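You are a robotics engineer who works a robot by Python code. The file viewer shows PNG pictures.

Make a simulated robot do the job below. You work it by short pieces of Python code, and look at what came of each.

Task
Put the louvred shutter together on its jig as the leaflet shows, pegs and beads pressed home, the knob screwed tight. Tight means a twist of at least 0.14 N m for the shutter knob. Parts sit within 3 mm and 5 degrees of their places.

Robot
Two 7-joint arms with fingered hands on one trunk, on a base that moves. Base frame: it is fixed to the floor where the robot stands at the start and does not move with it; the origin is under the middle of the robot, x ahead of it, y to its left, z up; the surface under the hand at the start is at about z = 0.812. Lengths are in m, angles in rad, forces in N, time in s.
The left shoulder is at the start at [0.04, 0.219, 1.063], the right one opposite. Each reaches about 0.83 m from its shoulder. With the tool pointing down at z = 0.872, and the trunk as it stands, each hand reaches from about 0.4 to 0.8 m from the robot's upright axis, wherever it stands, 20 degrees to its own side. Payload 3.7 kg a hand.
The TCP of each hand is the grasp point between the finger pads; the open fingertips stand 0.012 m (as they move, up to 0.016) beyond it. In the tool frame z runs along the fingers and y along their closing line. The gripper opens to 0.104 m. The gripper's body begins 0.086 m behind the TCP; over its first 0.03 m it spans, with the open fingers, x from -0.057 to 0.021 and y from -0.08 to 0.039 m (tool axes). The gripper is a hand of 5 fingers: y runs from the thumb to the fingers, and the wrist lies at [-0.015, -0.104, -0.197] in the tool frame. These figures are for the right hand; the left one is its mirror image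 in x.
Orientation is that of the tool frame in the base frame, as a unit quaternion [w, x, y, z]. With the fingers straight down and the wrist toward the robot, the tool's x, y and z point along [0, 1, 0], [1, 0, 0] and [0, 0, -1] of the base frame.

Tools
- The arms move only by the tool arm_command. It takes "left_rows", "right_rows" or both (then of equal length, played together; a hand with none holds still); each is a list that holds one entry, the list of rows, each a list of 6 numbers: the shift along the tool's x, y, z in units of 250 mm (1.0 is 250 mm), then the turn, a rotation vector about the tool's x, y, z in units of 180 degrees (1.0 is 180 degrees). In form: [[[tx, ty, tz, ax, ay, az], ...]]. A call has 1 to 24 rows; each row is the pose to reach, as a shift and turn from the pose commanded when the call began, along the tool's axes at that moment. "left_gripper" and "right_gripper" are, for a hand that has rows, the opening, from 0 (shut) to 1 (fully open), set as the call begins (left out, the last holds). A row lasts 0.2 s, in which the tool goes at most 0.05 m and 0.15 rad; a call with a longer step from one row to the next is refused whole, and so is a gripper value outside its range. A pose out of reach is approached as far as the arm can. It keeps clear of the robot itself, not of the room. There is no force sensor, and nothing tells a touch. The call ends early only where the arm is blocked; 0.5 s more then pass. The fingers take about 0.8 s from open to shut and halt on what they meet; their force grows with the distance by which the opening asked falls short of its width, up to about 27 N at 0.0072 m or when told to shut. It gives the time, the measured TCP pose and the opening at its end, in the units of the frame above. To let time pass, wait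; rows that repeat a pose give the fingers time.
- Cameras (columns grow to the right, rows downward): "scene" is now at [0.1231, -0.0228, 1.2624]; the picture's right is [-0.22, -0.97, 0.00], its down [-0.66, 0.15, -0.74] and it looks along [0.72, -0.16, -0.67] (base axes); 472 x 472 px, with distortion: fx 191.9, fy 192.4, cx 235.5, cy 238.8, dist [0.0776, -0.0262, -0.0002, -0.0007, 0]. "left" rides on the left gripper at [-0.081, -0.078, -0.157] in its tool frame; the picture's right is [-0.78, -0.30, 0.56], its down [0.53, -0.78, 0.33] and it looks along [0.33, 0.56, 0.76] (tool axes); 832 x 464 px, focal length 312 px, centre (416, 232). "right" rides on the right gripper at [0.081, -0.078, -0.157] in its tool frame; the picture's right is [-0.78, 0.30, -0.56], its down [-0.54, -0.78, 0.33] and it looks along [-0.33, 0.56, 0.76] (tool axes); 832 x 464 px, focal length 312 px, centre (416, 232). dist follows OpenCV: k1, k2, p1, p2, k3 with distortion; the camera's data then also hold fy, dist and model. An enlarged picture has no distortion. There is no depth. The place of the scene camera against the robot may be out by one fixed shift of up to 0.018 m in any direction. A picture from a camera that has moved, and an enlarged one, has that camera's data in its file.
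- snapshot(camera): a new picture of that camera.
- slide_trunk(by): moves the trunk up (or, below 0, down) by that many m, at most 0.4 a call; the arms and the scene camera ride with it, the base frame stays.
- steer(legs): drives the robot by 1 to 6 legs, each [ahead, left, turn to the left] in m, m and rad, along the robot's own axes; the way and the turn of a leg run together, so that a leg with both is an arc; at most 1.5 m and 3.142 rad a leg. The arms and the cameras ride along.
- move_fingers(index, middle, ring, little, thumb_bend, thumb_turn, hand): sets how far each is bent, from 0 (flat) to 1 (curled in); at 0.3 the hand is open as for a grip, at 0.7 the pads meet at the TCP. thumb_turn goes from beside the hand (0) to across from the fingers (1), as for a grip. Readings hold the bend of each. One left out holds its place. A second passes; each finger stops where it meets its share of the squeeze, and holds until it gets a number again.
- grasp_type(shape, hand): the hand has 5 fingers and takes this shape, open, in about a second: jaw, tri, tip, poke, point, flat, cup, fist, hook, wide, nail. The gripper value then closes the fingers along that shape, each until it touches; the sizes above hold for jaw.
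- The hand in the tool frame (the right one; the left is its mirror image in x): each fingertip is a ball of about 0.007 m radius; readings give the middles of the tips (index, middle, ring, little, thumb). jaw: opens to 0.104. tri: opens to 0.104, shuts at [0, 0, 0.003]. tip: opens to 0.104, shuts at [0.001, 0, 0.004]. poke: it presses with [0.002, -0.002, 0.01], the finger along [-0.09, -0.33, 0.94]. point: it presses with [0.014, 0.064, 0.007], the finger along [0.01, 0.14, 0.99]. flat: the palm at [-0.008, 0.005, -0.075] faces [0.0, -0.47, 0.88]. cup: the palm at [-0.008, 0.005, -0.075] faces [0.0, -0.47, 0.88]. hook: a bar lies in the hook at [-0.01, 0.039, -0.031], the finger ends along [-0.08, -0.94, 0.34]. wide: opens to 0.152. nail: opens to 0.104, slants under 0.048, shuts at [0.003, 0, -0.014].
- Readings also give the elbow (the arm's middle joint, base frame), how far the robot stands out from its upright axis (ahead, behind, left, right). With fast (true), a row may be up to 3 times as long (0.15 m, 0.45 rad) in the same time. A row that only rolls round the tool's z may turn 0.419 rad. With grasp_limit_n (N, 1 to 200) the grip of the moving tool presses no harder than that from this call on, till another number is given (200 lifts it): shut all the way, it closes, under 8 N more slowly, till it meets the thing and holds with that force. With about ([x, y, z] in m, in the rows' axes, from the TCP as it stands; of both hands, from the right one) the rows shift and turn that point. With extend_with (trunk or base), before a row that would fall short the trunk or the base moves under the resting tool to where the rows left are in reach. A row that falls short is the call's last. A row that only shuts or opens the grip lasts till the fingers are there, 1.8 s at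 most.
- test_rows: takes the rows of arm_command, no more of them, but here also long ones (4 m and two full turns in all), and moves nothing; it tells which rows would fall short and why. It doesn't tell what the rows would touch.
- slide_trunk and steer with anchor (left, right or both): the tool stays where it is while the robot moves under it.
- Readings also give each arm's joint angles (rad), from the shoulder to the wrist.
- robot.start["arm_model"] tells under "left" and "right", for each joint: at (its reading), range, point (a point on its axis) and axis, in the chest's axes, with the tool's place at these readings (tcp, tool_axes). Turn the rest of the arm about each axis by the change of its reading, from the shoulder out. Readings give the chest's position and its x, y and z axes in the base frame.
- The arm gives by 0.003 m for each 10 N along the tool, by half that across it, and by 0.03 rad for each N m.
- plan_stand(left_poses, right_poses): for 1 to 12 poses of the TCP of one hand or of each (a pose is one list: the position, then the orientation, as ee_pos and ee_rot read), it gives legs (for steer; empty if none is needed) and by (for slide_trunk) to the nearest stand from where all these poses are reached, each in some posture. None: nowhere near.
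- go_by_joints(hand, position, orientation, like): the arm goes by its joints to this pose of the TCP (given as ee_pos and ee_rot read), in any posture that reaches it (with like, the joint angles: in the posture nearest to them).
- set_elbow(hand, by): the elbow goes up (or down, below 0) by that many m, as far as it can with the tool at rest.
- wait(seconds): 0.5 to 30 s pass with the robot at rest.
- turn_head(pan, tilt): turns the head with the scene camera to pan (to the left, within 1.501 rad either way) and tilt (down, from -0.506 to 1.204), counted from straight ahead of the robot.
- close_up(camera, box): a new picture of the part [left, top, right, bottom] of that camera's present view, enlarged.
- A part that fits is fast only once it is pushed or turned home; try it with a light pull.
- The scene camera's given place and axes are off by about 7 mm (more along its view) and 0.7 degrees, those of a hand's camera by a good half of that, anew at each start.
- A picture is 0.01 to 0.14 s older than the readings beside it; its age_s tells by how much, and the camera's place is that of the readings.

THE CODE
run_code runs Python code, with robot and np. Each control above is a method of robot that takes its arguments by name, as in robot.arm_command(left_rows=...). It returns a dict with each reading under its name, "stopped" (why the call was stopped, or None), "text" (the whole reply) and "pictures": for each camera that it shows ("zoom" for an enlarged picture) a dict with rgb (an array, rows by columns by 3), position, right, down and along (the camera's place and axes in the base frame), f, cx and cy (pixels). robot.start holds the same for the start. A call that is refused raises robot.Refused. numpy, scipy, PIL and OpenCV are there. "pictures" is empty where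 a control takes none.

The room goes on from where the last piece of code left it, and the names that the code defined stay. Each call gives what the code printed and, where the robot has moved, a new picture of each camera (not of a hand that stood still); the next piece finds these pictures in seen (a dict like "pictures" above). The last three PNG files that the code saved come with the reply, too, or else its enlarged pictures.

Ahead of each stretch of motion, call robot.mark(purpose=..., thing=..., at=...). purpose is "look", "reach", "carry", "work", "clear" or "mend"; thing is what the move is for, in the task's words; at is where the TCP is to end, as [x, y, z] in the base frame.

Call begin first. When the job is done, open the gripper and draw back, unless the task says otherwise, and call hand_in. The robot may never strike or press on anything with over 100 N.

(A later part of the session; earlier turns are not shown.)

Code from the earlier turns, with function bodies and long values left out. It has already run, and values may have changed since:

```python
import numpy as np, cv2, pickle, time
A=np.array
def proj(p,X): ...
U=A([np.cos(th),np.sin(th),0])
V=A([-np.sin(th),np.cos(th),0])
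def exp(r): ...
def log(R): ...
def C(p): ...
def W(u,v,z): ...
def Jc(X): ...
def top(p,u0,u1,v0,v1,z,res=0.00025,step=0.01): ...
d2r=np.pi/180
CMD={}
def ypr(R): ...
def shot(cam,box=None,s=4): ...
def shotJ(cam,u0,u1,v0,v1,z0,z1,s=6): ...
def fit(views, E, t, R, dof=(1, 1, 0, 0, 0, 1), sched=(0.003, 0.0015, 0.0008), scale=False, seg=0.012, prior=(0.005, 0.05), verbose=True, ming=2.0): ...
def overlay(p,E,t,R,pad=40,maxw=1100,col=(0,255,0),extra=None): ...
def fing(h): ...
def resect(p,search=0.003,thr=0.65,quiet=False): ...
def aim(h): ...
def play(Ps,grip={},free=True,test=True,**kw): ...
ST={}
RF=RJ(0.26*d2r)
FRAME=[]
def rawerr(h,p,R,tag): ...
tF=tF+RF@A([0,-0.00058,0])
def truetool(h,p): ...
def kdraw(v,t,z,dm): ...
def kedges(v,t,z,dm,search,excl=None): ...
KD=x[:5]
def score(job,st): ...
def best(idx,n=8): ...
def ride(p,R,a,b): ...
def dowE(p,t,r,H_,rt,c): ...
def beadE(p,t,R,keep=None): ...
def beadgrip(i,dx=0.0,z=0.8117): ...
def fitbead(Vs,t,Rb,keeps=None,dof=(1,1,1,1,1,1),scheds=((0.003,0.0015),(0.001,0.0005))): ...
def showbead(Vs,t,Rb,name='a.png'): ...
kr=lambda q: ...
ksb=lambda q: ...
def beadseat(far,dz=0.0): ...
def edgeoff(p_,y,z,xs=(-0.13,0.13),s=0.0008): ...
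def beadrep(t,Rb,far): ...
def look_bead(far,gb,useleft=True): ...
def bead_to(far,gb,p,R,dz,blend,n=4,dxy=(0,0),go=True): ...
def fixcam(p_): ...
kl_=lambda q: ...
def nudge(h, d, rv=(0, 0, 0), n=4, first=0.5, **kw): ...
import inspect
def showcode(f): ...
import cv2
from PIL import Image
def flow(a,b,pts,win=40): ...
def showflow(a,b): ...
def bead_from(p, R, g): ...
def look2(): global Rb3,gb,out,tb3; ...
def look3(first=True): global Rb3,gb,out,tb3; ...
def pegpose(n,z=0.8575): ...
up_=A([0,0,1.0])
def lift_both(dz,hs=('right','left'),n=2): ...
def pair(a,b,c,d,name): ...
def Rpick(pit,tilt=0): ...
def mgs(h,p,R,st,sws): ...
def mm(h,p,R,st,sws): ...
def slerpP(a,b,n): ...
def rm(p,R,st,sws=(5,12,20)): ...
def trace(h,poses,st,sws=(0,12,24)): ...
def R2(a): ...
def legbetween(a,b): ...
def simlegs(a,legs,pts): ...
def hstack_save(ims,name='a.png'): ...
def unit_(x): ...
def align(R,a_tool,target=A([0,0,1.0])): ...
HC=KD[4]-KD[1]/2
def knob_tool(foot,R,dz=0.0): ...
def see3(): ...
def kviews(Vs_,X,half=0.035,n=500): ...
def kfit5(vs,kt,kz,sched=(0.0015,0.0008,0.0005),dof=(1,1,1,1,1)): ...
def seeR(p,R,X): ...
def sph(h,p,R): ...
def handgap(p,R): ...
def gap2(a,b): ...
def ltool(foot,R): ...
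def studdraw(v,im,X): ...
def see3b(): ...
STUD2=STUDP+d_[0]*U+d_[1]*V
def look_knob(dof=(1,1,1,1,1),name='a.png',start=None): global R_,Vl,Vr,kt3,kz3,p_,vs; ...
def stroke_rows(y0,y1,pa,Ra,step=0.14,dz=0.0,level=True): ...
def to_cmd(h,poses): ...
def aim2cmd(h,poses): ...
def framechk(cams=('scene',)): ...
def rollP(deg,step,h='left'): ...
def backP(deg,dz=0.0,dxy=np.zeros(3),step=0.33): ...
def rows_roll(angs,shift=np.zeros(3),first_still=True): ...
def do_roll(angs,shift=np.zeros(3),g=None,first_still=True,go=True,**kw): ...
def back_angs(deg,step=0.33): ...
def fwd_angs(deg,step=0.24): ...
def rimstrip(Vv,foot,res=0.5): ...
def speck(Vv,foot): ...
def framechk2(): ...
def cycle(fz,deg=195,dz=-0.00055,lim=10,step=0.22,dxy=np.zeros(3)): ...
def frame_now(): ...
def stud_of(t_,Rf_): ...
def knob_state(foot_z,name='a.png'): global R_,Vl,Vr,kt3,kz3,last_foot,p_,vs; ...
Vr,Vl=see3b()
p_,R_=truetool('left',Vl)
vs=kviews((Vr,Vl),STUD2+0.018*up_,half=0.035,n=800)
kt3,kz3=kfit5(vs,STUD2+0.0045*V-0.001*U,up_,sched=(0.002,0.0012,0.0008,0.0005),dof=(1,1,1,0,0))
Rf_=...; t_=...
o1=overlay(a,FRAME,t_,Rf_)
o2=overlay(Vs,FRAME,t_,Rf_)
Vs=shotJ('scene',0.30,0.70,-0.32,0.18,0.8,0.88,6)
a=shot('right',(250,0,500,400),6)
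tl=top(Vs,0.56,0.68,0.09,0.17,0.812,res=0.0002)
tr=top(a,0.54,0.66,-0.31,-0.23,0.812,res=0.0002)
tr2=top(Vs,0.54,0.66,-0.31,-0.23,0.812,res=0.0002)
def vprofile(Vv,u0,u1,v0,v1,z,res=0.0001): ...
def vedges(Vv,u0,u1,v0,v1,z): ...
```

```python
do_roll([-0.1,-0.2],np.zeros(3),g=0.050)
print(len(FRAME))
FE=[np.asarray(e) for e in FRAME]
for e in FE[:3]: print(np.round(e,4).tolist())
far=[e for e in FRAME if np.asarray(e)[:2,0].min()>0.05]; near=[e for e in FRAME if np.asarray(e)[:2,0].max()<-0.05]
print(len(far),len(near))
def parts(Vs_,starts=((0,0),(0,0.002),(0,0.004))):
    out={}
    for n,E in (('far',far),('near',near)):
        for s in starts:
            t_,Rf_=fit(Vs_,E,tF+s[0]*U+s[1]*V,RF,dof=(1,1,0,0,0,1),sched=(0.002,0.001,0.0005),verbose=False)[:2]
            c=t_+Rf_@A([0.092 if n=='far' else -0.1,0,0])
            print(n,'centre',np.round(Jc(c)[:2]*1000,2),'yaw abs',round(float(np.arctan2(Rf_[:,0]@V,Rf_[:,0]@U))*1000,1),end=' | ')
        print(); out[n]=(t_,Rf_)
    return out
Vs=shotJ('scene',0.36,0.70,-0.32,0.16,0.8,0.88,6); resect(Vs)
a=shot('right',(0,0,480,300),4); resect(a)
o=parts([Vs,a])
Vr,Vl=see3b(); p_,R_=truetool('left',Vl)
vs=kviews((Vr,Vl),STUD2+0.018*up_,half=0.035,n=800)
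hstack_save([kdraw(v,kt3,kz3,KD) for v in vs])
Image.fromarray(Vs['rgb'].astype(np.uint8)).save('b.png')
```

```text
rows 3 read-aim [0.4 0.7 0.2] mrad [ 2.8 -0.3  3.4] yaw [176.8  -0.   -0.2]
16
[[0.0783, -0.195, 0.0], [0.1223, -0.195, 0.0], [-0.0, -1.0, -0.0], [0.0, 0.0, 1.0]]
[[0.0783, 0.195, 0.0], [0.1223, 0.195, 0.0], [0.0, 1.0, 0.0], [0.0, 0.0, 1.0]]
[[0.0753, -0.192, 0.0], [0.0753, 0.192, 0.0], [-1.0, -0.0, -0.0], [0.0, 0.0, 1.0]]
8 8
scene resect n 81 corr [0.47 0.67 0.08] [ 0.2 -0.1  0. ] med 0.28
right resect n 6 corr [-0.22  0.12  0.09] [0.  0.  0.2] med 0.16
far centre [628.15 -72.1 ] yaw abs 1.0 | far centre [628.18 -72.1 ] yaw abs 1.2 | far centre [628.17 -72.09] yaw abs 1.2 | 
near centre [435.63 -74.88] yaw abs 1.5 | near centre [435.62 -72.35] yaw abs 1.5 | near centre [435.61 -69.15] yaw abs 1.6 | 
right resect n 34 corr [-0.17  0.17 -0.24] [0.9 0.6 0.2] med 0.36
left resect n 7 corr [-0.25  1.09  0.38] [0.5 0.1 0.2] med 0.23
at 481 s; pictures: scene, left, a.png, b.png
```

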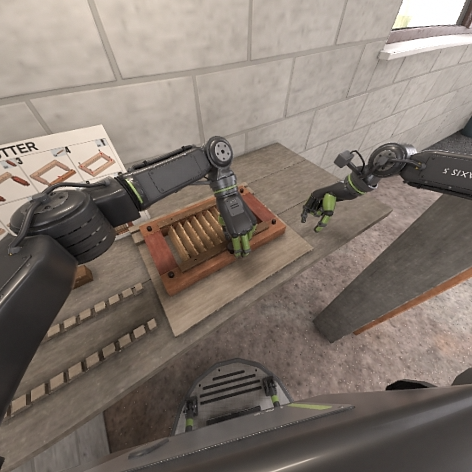

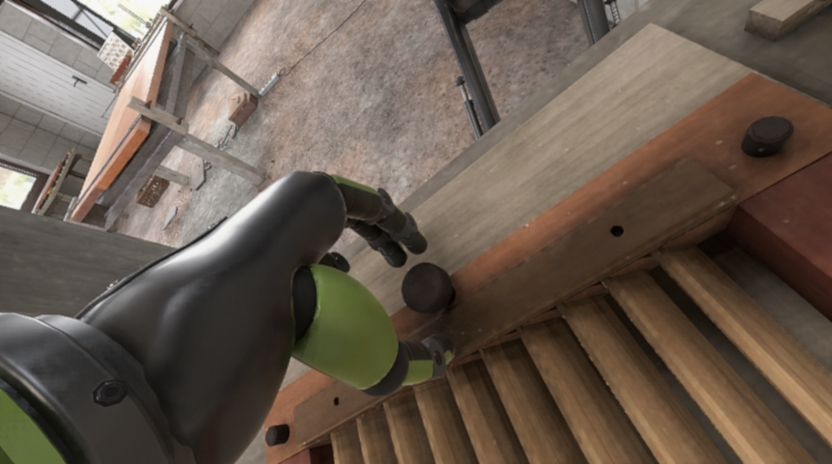

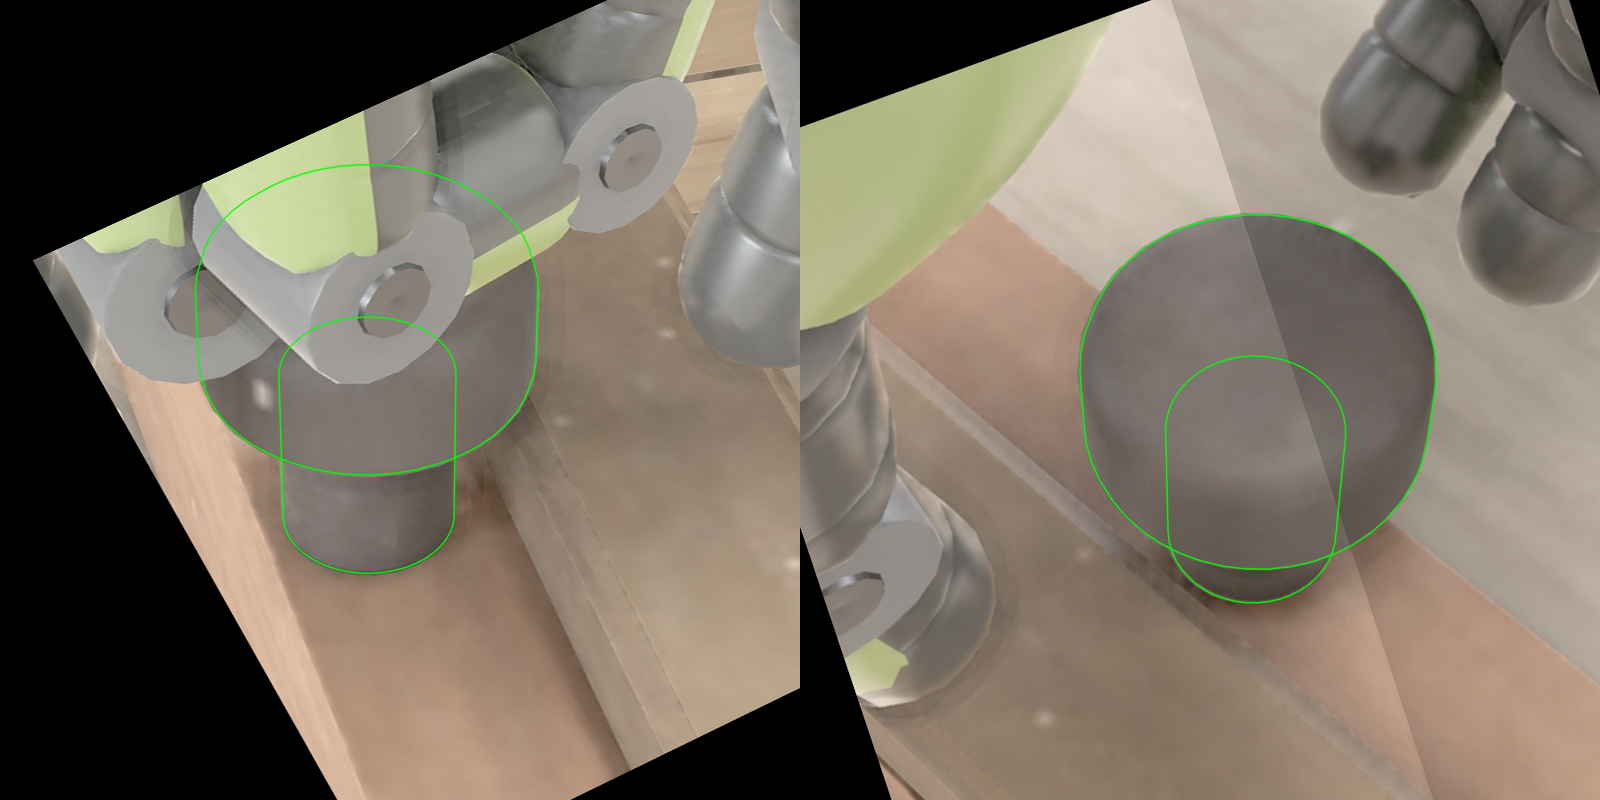

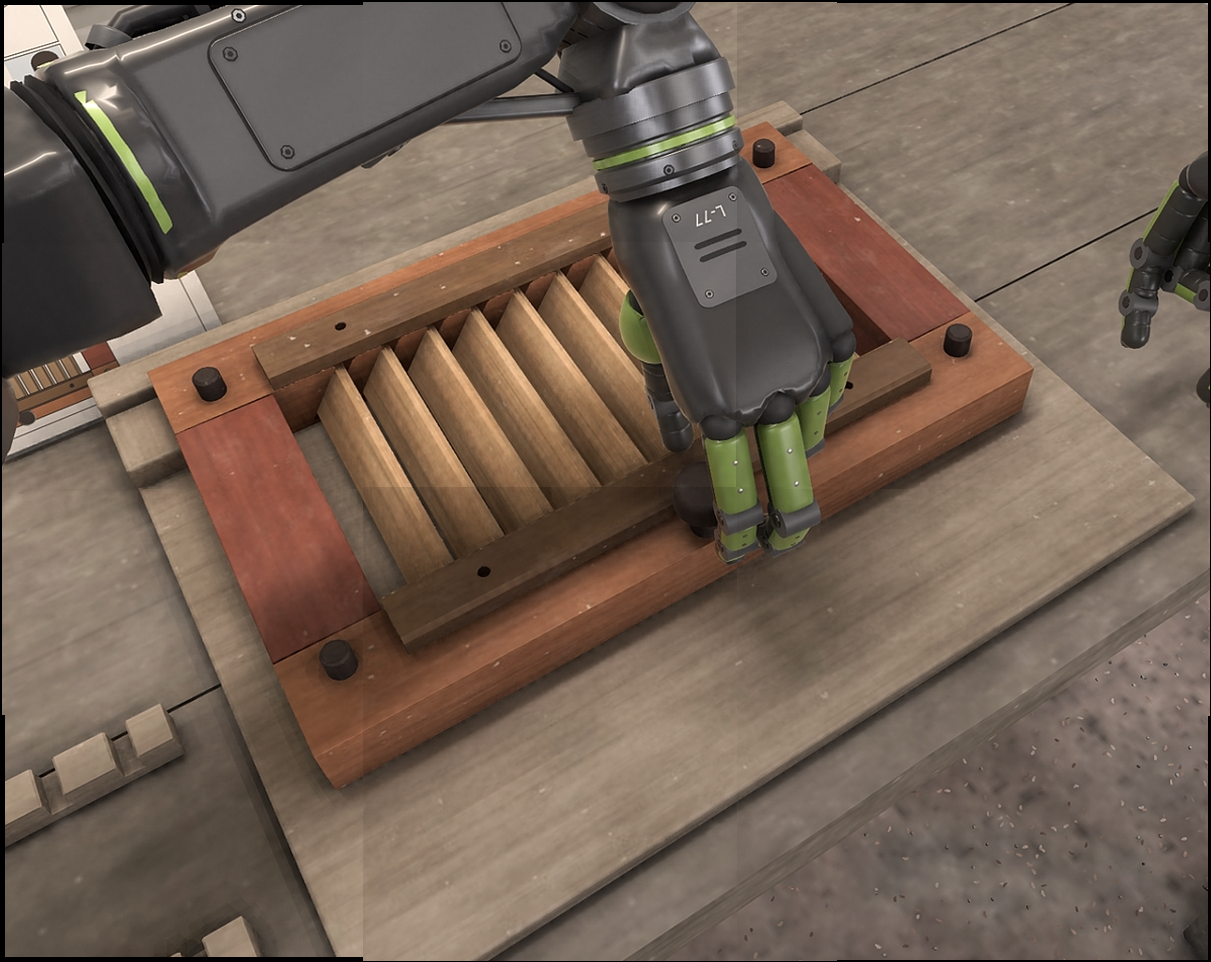

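```python
a_,s_,i_,im=speck(Vr,kt3); print('speck',a_,s_)
robot.mark(purpose="mend", thing="shutter knob and frame (firm the knob, draw the frame square)", at=[round(float(x),4) for x in STUD2+(HC+0.003)*up_])
yaw_now=ypr(aim('left')[1])[0]; deg=(360-yaw_now if yaw_now>0 else -yaw_now)-2
print(deg)
do_roll(back_angs(deg),-0.0011*U+0.0045*V+0.0003*up_,first_still=False)
Vr,Vl=see3b(); p_,R_=truetool('left',Vl); rawerr('left',p_,R_,'open')
vs=kviews((Vr,Vl),STUD2+0.018*up_,half=0.035,n=800)
kt3,kz3=kfit5(vs,kt3,up_,sched=(0.0012,0.0008,0.0005))
print('in tool',np.round(R_.T@(kt3+HC*up_-p_)*1000,2))
for v in (Vr,Vl): print('speck',speck(v,kt3)[:3])
hstack_save([kdraw(v,kt3,kz3,KD) for v in vs])
```

```text
speck 217.5 67.5400390625
181.40026946400323
rows 11 read-aim [ 0.6 -1.   1.5] mrad [-1.6 -1.3  4.5] yaw [-1.7 -0.1 -0.1]
right resect n 35 corr [-0.18 -0.03 -0.42] [ 1.2  0.7 -0.2] med 0.41
left resect n 32 corr [ 0.46 -0.47 -0.62] [-0.2 -0.6 -0.4] med 0.18
open true-CMD [ 0.9 -0.8 -0.2] [-4.3 -4.4 -0.9]
kfit mad 0.046 n 376  foot [420.3 -69.4 845.9] lean [0.  0.5]
in tool [ 0.46 -2.36  3.12]
speck (np.float64(218.0), 86.89713287353516, np.int64(18))
speck (np.float64(217.5), 70.74542999267578, np.int64(17))
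at 484 s; pictures: scene, left, a.png
```

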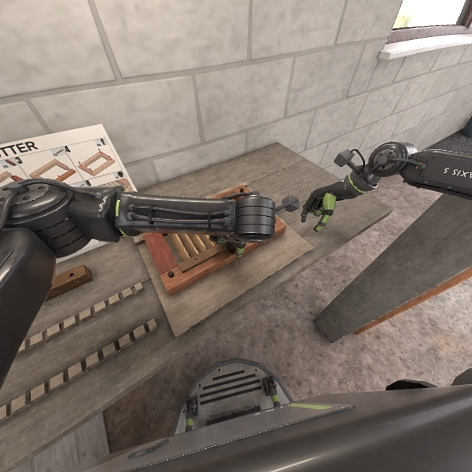

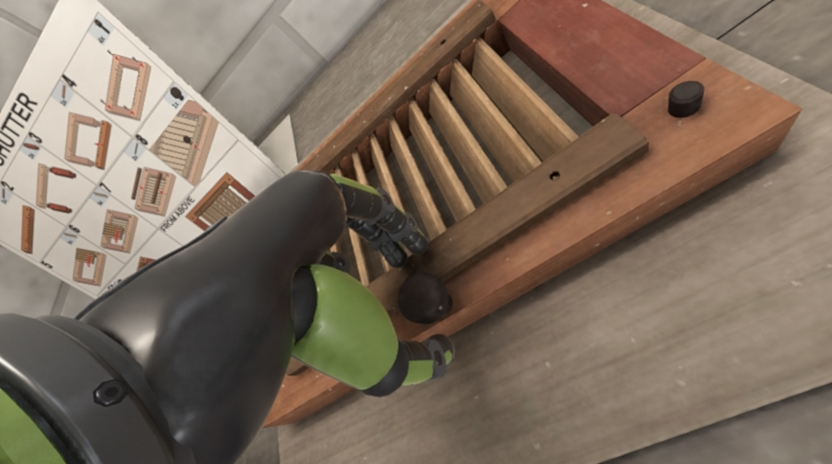

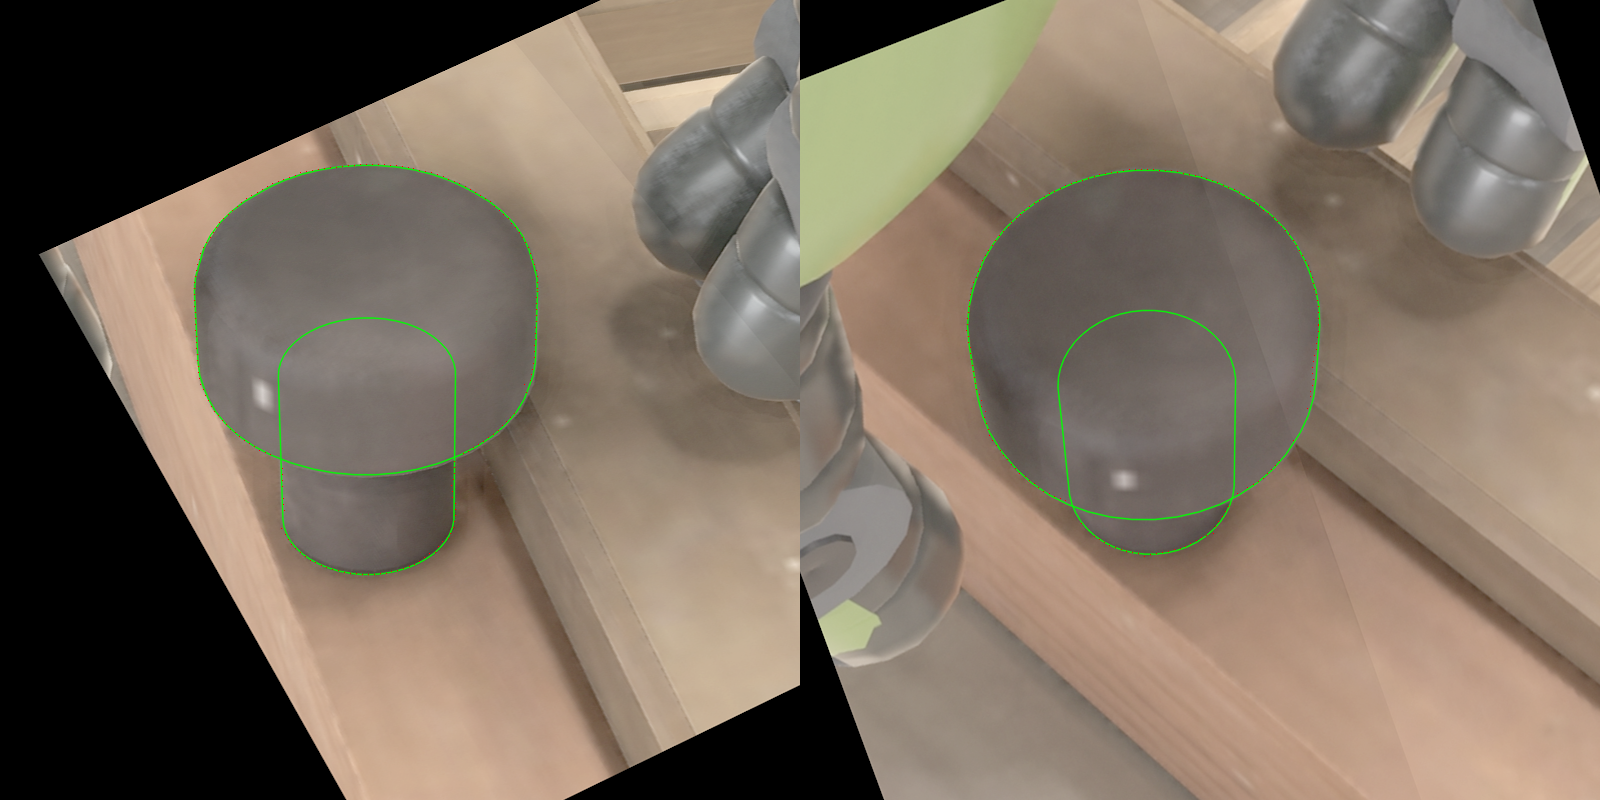

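```python
pc,Rc=CMD['left']
fr=[0.0,0.15,0.35,0.55,0.72,0.88,1.0]
P=[(pc+(0.0008*U-0.0045*V)*f,Rc@exp(A([0,0,28*d2r*f]))) for f in fr]
r=play({'left':P},grip={'left':0.010/0.104},free=False,grasp_limit_n=20)
fing('left')
def kfind(c0,dof=(1,1,1,0,0)):
    best=None
    for dv in (-0.003,-0.0015,0,0.0015,0.003):
        for du in (-0.0015,0,0.0015):
            t=c0+du*U+dv*V
            for v in vs: kedges(v,t,up_,KD,0.0008)
            n=sum(len(v['pts']) for v in vs)
            if best is None or n>best[0]: best=(n,t)
    return kfit5(vs,best[1],up_,sched=(0.0012,0.0008,0.0005),dof=dof)
def look_all():
    global Vr,Vl,p_,R_,vs,kt3,kz3,Vs,a
    Vr,Vl=see3b(); p_,R_=truetool('left',Vl); rawerr('left',p_,R_,'k')
    vs=kviews((Vr,Vl),STUD2+0.018*up_,half=0.035,n=800)
    kt3,kz3=kfind(A([STUD2[0],STUD2[1],0.846])+0.001*V)
    print('in tool',np.round(R_.T@(kt3+HC*up_-p_)*1000,2))
    for v in (Vr,Vl): print('speck',speck(v,kt3)[:3])
    hstack_save([kdraw(v,kt3,kz3,KD) for v in vs])
    Vs=shotJ('scene',0.36,0.70,-0.32,0.16,0.8,0.88,6); resect(Vs)
    a=shot('right',(0,0,480,300),4); b=shot('left',(380,0,832,300),4)
    dv=(kt3-stud_of(tF,RF))@V
    return parts([Vs,a,b],starts=((0.0005,dv),(0.0005,0.0008)))
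o=look_all()
```

```text
left rows 7 read-aim mm [ 0.2 -1.1 -0.1] mrad [ 2.8 -0.5  8.8]
   w 0.0176 bend [0.64, 0.66, 1.0, 1.0, 0.6, 0.99] tips [[-10.3, 15.1, 4.6], [10.3, 12.6, 3.0], [25.4, -4.3, -65.4], [36.6, -5.0, -70.5], [-6.3, -19.6, 3.2]]
right resect n 35 corr [-0.16  0.01 -0.37] [1.1 0.5 0.1] med 0.35
left resect n 15 corr [-1.44  0.49 -0.37] [ 0.5 -0.1 -0.3] med 0.21
k true-CMD [-0.3  0.4 -0.2] [ 0.1 -5.4  4.7]
kfit mad 0.067 n 263  foot [420.6 -72.1 845.8] lean [0. 0.]
in tool [ 0.12 -2.03  3.26]
speck (np.float64(218.0), 94.3207015991211, np.int64(18))
speck (np.float64(217.5), 76.9075698852539, np.int64(18))
scene resect n 85 corr [ 0.57  0.8  -0.  ] [ 0. -0.  0.] med 0.30
far centre [628.45 -72.09] yaw abs 0.2 | far centre [628.27 -72.08] yaw abs 1.0 | 
near centre [435.9  -72.16] yaw abs -1.5 | near centre [435.9  -72.15] yaw abs -1.5 |
at 487 s; pictures: scene, left, a.png
```

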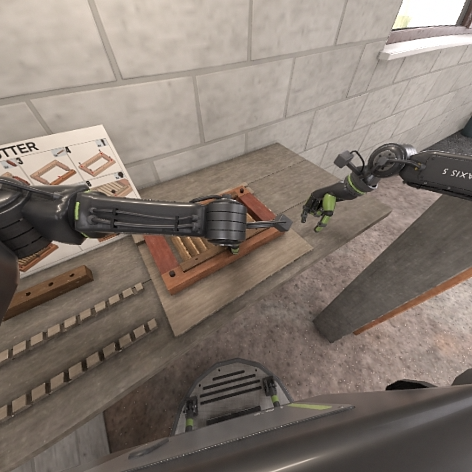

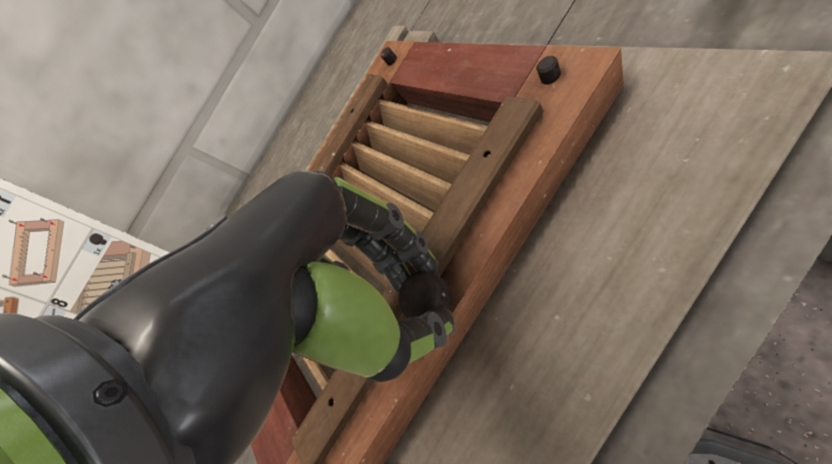

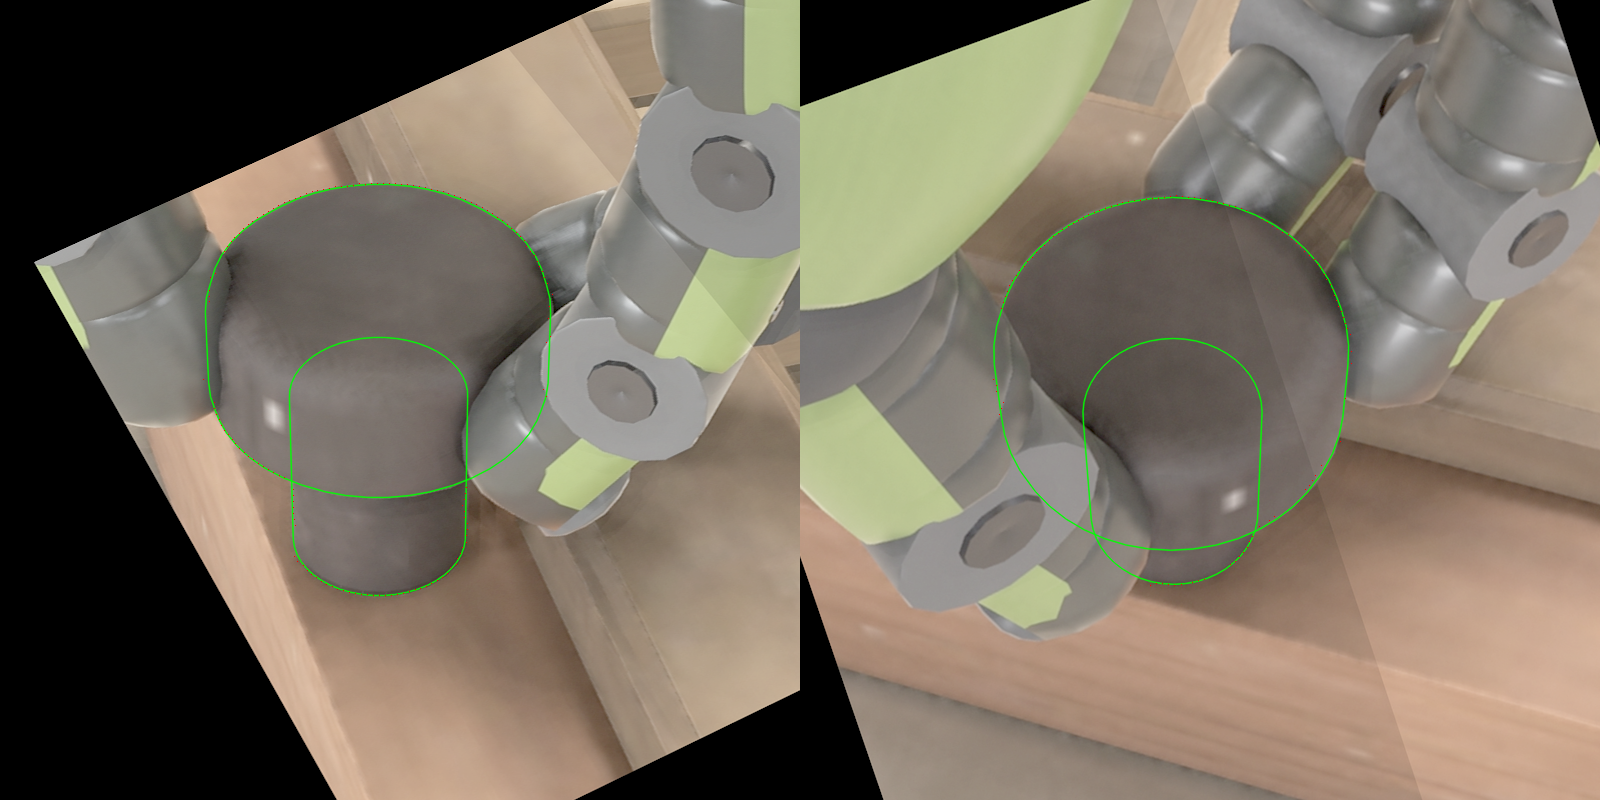

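```python
pc,Rc=CMD['left']
P=[(pc+(0.0012*U-0.0018*V)*f,Rc@exp(A([0,0,12*d2r*f]))) for f in (0.35,0.7,1.0)]
r=play({'left':P},free=False)
fing('left')
o=look_all()
b1=shot('left',(380,0,832,464),4)
Rg1=R_.copy(); qg1=np.array(ST['left joints'] if 'left joints' in ST else [0])
print([k for k in ST.keys()])
```

```text
left rows 3 read-aim mm [-3.3 -1.5  0. ] mrad [-2.7  0.8  2.8]
   w 0.015 bend [0.7, 0.64, 1.0, 1.0, 0.62, 1.0] tips [[-8.7, 9.3, 3.2], [8.0, 14.3, 4.1], [25.4, -4.3, -65.4], [36.6, -5.0, -70.5], [-1.3, -18.5, 3.4]]
right resect n 35 corr [0.08 0.86 0.77] [ 0.9  0.1 -0.2] med 0.35
left resect n 26 corr [-0.49  0.66 -0.44] [-2.6 -0.2 -1. ] med 0.36
k true-CMD [-4.8 -2.1  0.8] [-5.7 -2.  -1.3]
kfit mad 0.085 n 254  foot [421.3 -71.2 845.9] lean [0. 0.]
in tool [ 6.24 -2.49  4.08]
speck (np.float64(218.0), 95.68587493896484, np.int64(18))
speck (np.float64(218.0), 65.48486328125, np.int64(18))
scene resect n 85 corr [0.49 0.85 0.03] [-0.1  0.1 -0.1] med 0.27
far centre [628.09 -72.06] yaw abs 1.8 | far centre [627.7  -72.03] yaw abs 4.3 | 
near centre [436.52 -71.24] yaw abs 1.6 | near centre [436.52 -71.24] yaw abs 1.6 | 
['stopped', 'text', 'clock', 'left_ee_pos', 'left_ee_rot', 'left_grip_width', 'left_shape', 'left_bend', 'left_fingertips', 'left_joint angles', 'left_elbow', 'right_ee_pos', 'right_ee_rot', 'right_grip_width', 'right_shape', 'right_bend', 'right_fingertips', 'right_joint angles', 'right_elbow', "left joints allow a turn about the tool's z of", 'trunk travel left (down, up)', 'robot x, y, heading', 'stands out', 'chest position', 'chest axes', 'head pan, tilt', 'pictures']
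at 488 s; pictures: scene, left, a.png
```

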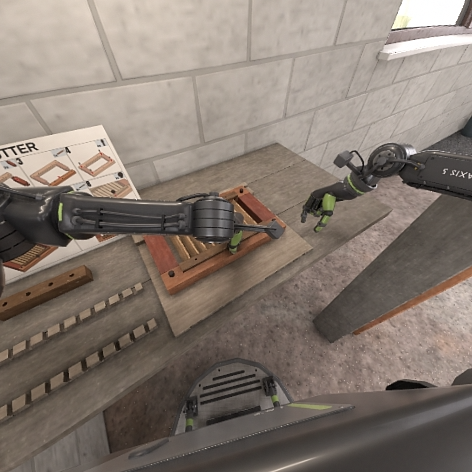

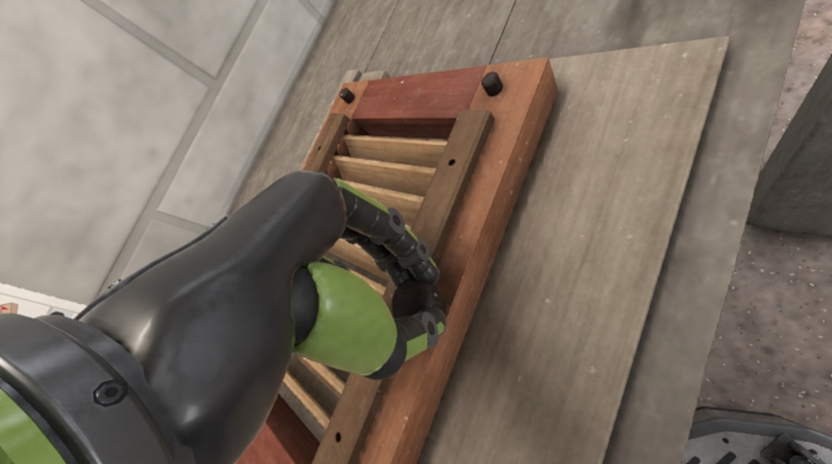

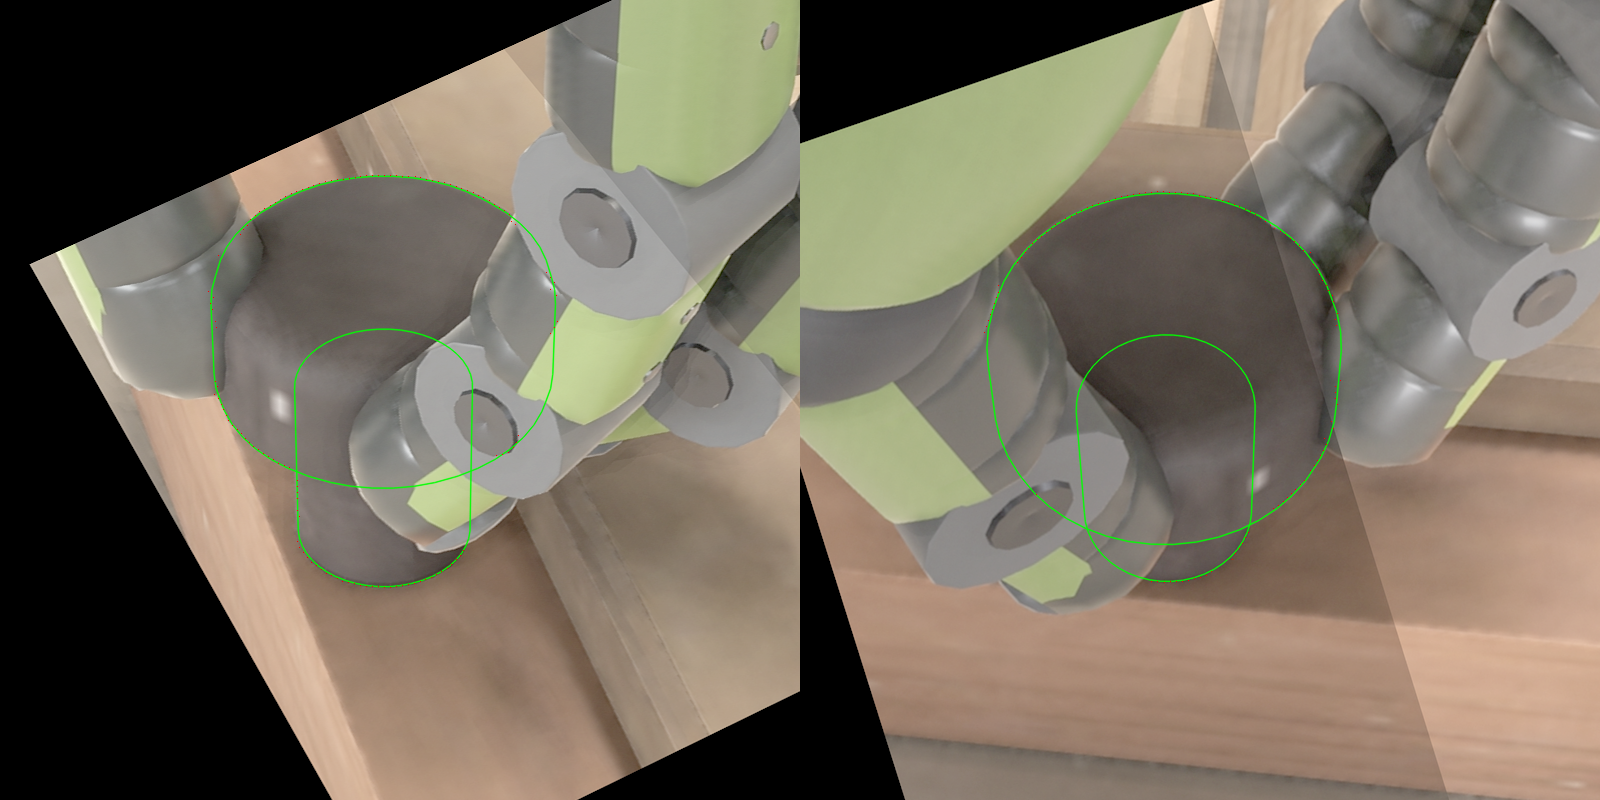

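```python
pc,Rc=CMD['left']
# where the command must be for the hand's axis to stand on the knob (free offset true-CMD about (-0.6,-0.7))
tgt=A([kt3[0],kt3[1],pc[2]])+0.0005*U+0.0007*V
print((tgt-pc)@U*1000,(tgt-pc)@V*1000)
do_roll([-0.12,-0.34,-0.52,-0.60],tgt-pc,g=0.046)
o=look_all()
```

```text
-1.9990578466422024 4.843260791454897
rows 5 read-aim [-1.5  2.  -0.3] mrad [-5.1  3.7  1.5] yaw [-7.5  0.1 -0.3]
right resect n 35 corr [-0.06  0.23  0.53] [1.1 0.2 0.2] med 0.32
left resect n 30 corr [-1.38  0.1   0.1 ] [-0.8 -0.3 -1.3] med 0.15
k true-CMD [-1.8  0.   0.1] [-7.6 -2.9 -3.2]
kfit mad 0.053 n 360  foot [421.  -71.3 845.8] lean [0. 0.]
in tool [-0.59  1.14  3.56]
speck (np.float64(218.0), 97.5438232421875, np.int64(18))
speck (np.float64(218.0), 75.78727722167969, np.int64(18))
scene resect n 82 corr [0.42 0.69 0.08] [ 0. -0.  0.] med 0.31
far centre [628.3  -72.03] yaw abs 0.6 | far centre [628.25 -72.03] yaw abs 0.8 | 
near centre [436.37 -71.15] yaw abs 1.7 | near centre [436.38 -73.66] yaw abs 1.7 |
at 490 s; pictures: scene, left, a.png
```

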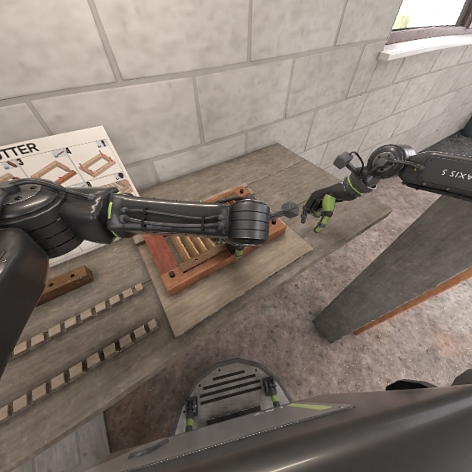

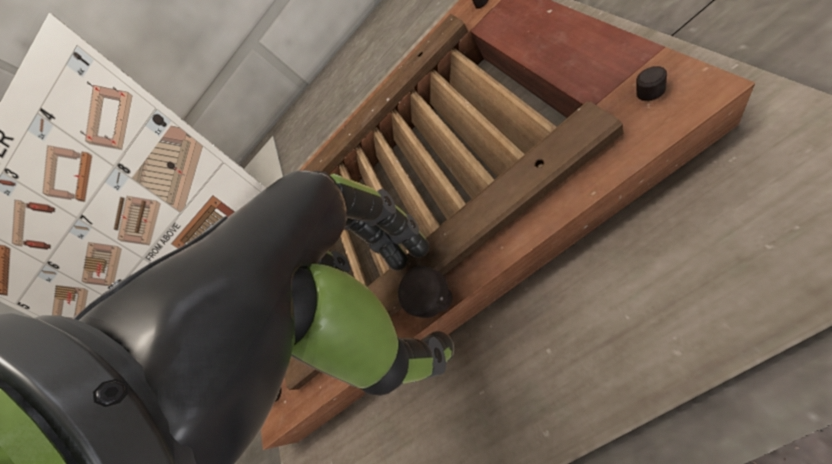

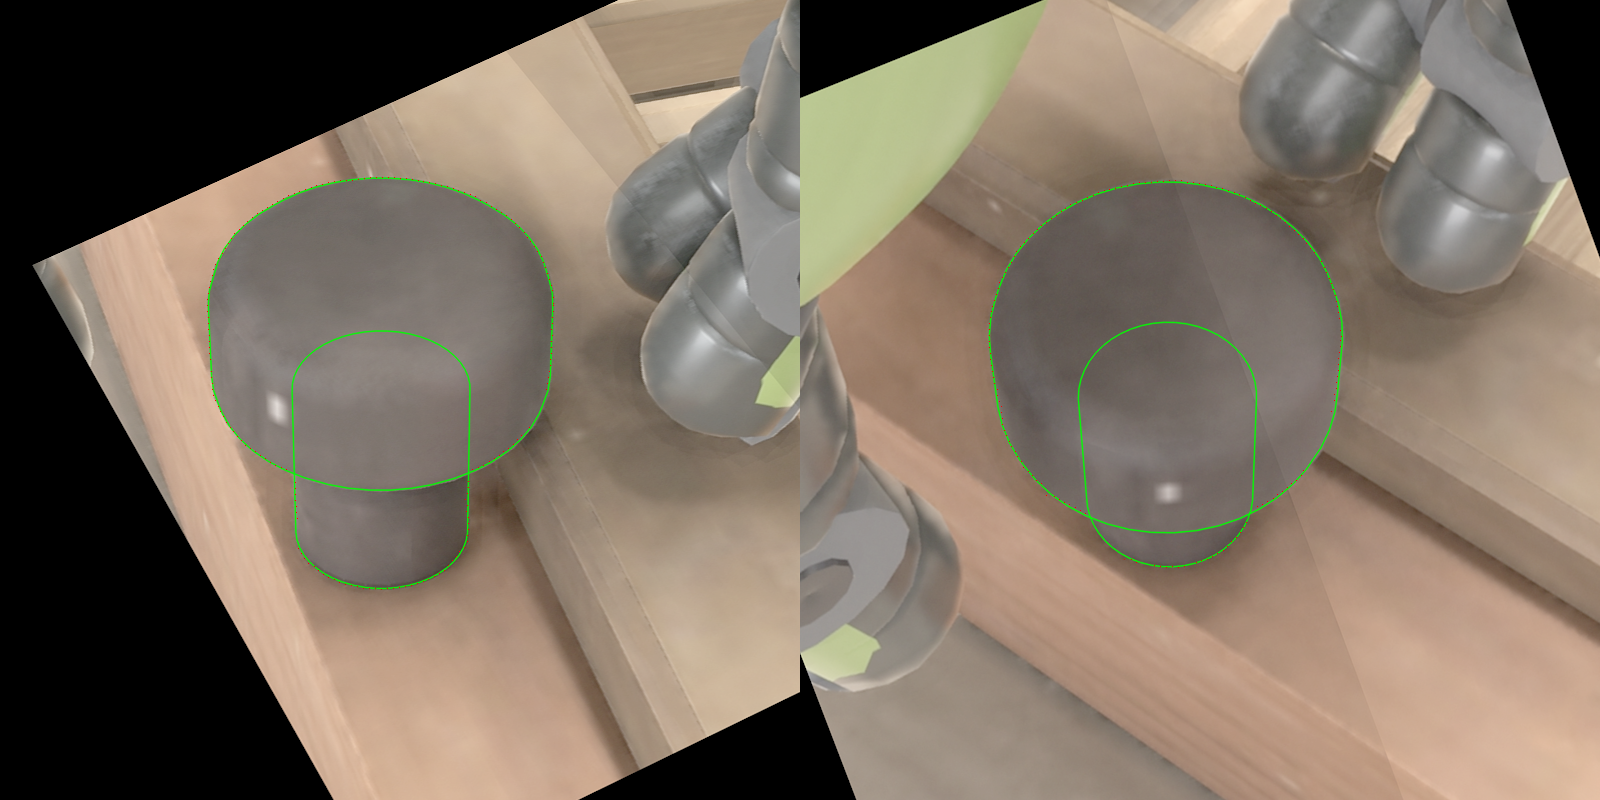

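```python
pc,Rc=CMD['left']
fr=[0.0,0.2,0.45,0.7,0.88,1.0]
P=[(pc+(0.0003*U-0.0024*V)*f,Rc@exp(A([0,0,24*d2r*f]))) for f in fr]
r=play({'left':P},grip={'left':0.012/0.104},free=False,grasp_limit_n=18)
fing('left')
o=look_all()
Rg1=R_.copy(); q1=np.array(ST['left_joint angles']); b1=shot('left',(380,0,832,464),4)
```

```text
left rows 6 read-aim mm [0.8 1.3 0.1] mrad [ 3.3  2.3 11.1]
   w 0.0196 bend [0.61, 0.65, 1.0, 1.0, 0.61, 0.98] tips [[-8.9, 17.5, 3.7], [9.2, 13.2, 3.2], [24.5, -6.1, -64.7], [37.2, -5.4, -69.7], [-6.1, -18.2, 2.3]]
right resect n 33 corr [0.16 0.38 0.46] [0.9 0.5 0.1] med 0.38
left resect n 14 corr [-1.28 -0.6   0.29] [-0.1  1.9 -0.9] med 0.19
k true-CMD [-0.6  0.3  0.1] [-0.3 -1.6  4.2]
kfit mad 0.091 n 287  foot [420.2 -74.5 845.6] lean [0. 0.]
in tool [-2.27 -0.13  3.75]
speck (np.float64(217.5), 95.95758819580078, np.int64(18))
speck (np.float64(218.0), 68.66497039794922, np.int64(18))
scene resect n 89 corr [0.59 0.84 0.07] [-0.1  0.  -0. ] med 0.30
far centre [628.31 -72.11] yaw abs 0.6 | far centre [628.36 -72.08] yaw abs 0.4 | 
near centre [435.47 -74.54] yaw abs 0.7 | near centre [435.47 -74.54] yaw abs 0.7 |
at 492 s; pictures: scene, left, a.png
```

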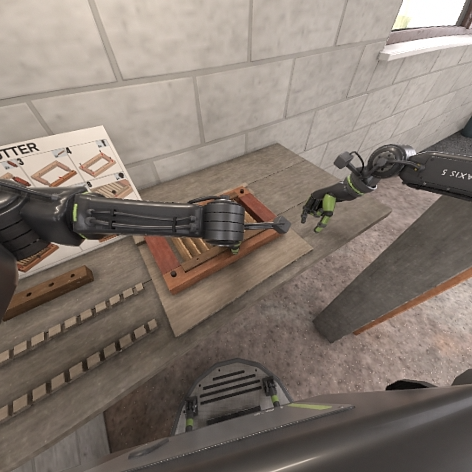

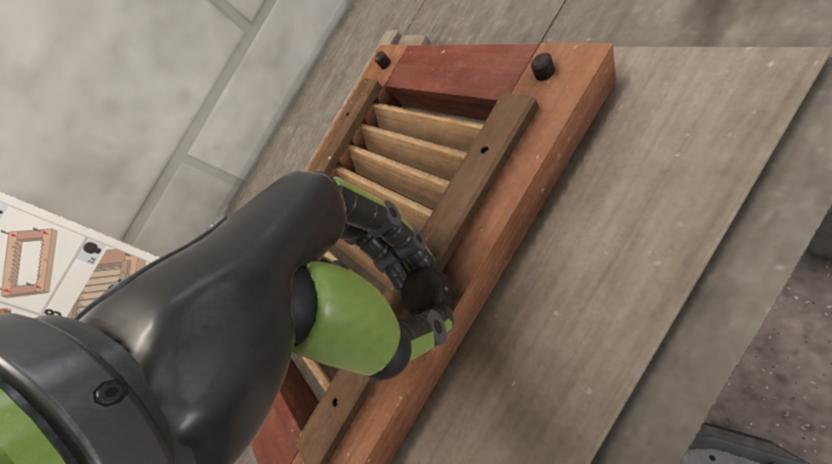

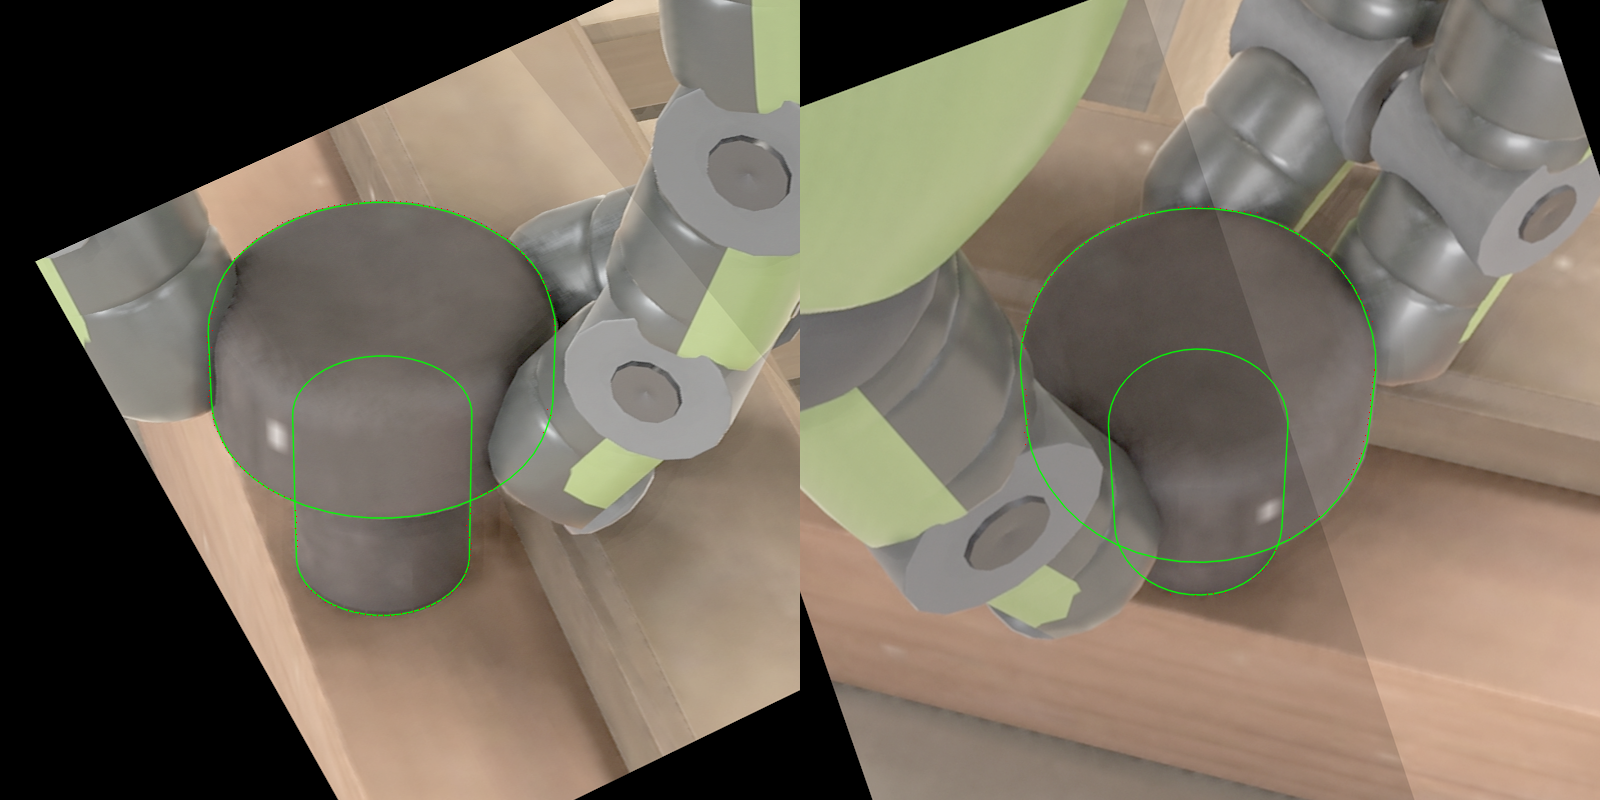

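```python
pc,Rc=CMD['left']
P=[(pc+(0.0014*U+0.0002*V)*f,Rc@exp(A([0,0,-13*d2r*f]))) for f in (0.4,0.75,1.0)]
r=play({'left':P},free=False)
fing('left')
o=look_all()
```

```text
left rows 3 read-aim mm [-1.3 -0.7  0.1] mrad [-2.6  3.   7. ]
   w 0.0193 bend [0.63, 0.64, 1.0, 1.0, 0.61, 1.0] tips [[-9.0, 16.1, 4.3], [8.8, 14.7, 3.4], [25.7, -3.9, -66.3], [36.4, -4.8, -70.0], [0.4, -18.9, 3.5]]
right resect n 31 corr [-0.5  -0.7   0.95] [ 0.9 -0.2  0.5] med 0.29
left resect n 26 corr [-0.91 -0.6   0.05] [-0.7 -1.3 -4.7] med 0.16
k true-CMD [-2.4 -1.2  0.4] [-6.1 -2.3 -4.2]
kfit mad 0.060 n 281  foot [420.7 -74.  845.8] lean [0. 0.]
in tool [-0.12 -0.41  3.85]
speck (np.float64(217.5), 89.51619720458984, np.int64(18))
speck (np.float64(217.5), 67.9649658203125, np.int64(18))
scene resect n 87 corr [0.53 0.83 0.13] [-0.1  0.1 -0.1] med 0.29
far centre [628.48 -72.03] yaw abs -1.5 | far centre [628.49 -72.07] yaw abs -1.4 | 
near centre [435.96 -73.91] yaw abs 0.6 | near centre [435.96 -73.9 ] yaw abs 0.6 |
at 493 s; pictures: scene, left, a.png
```

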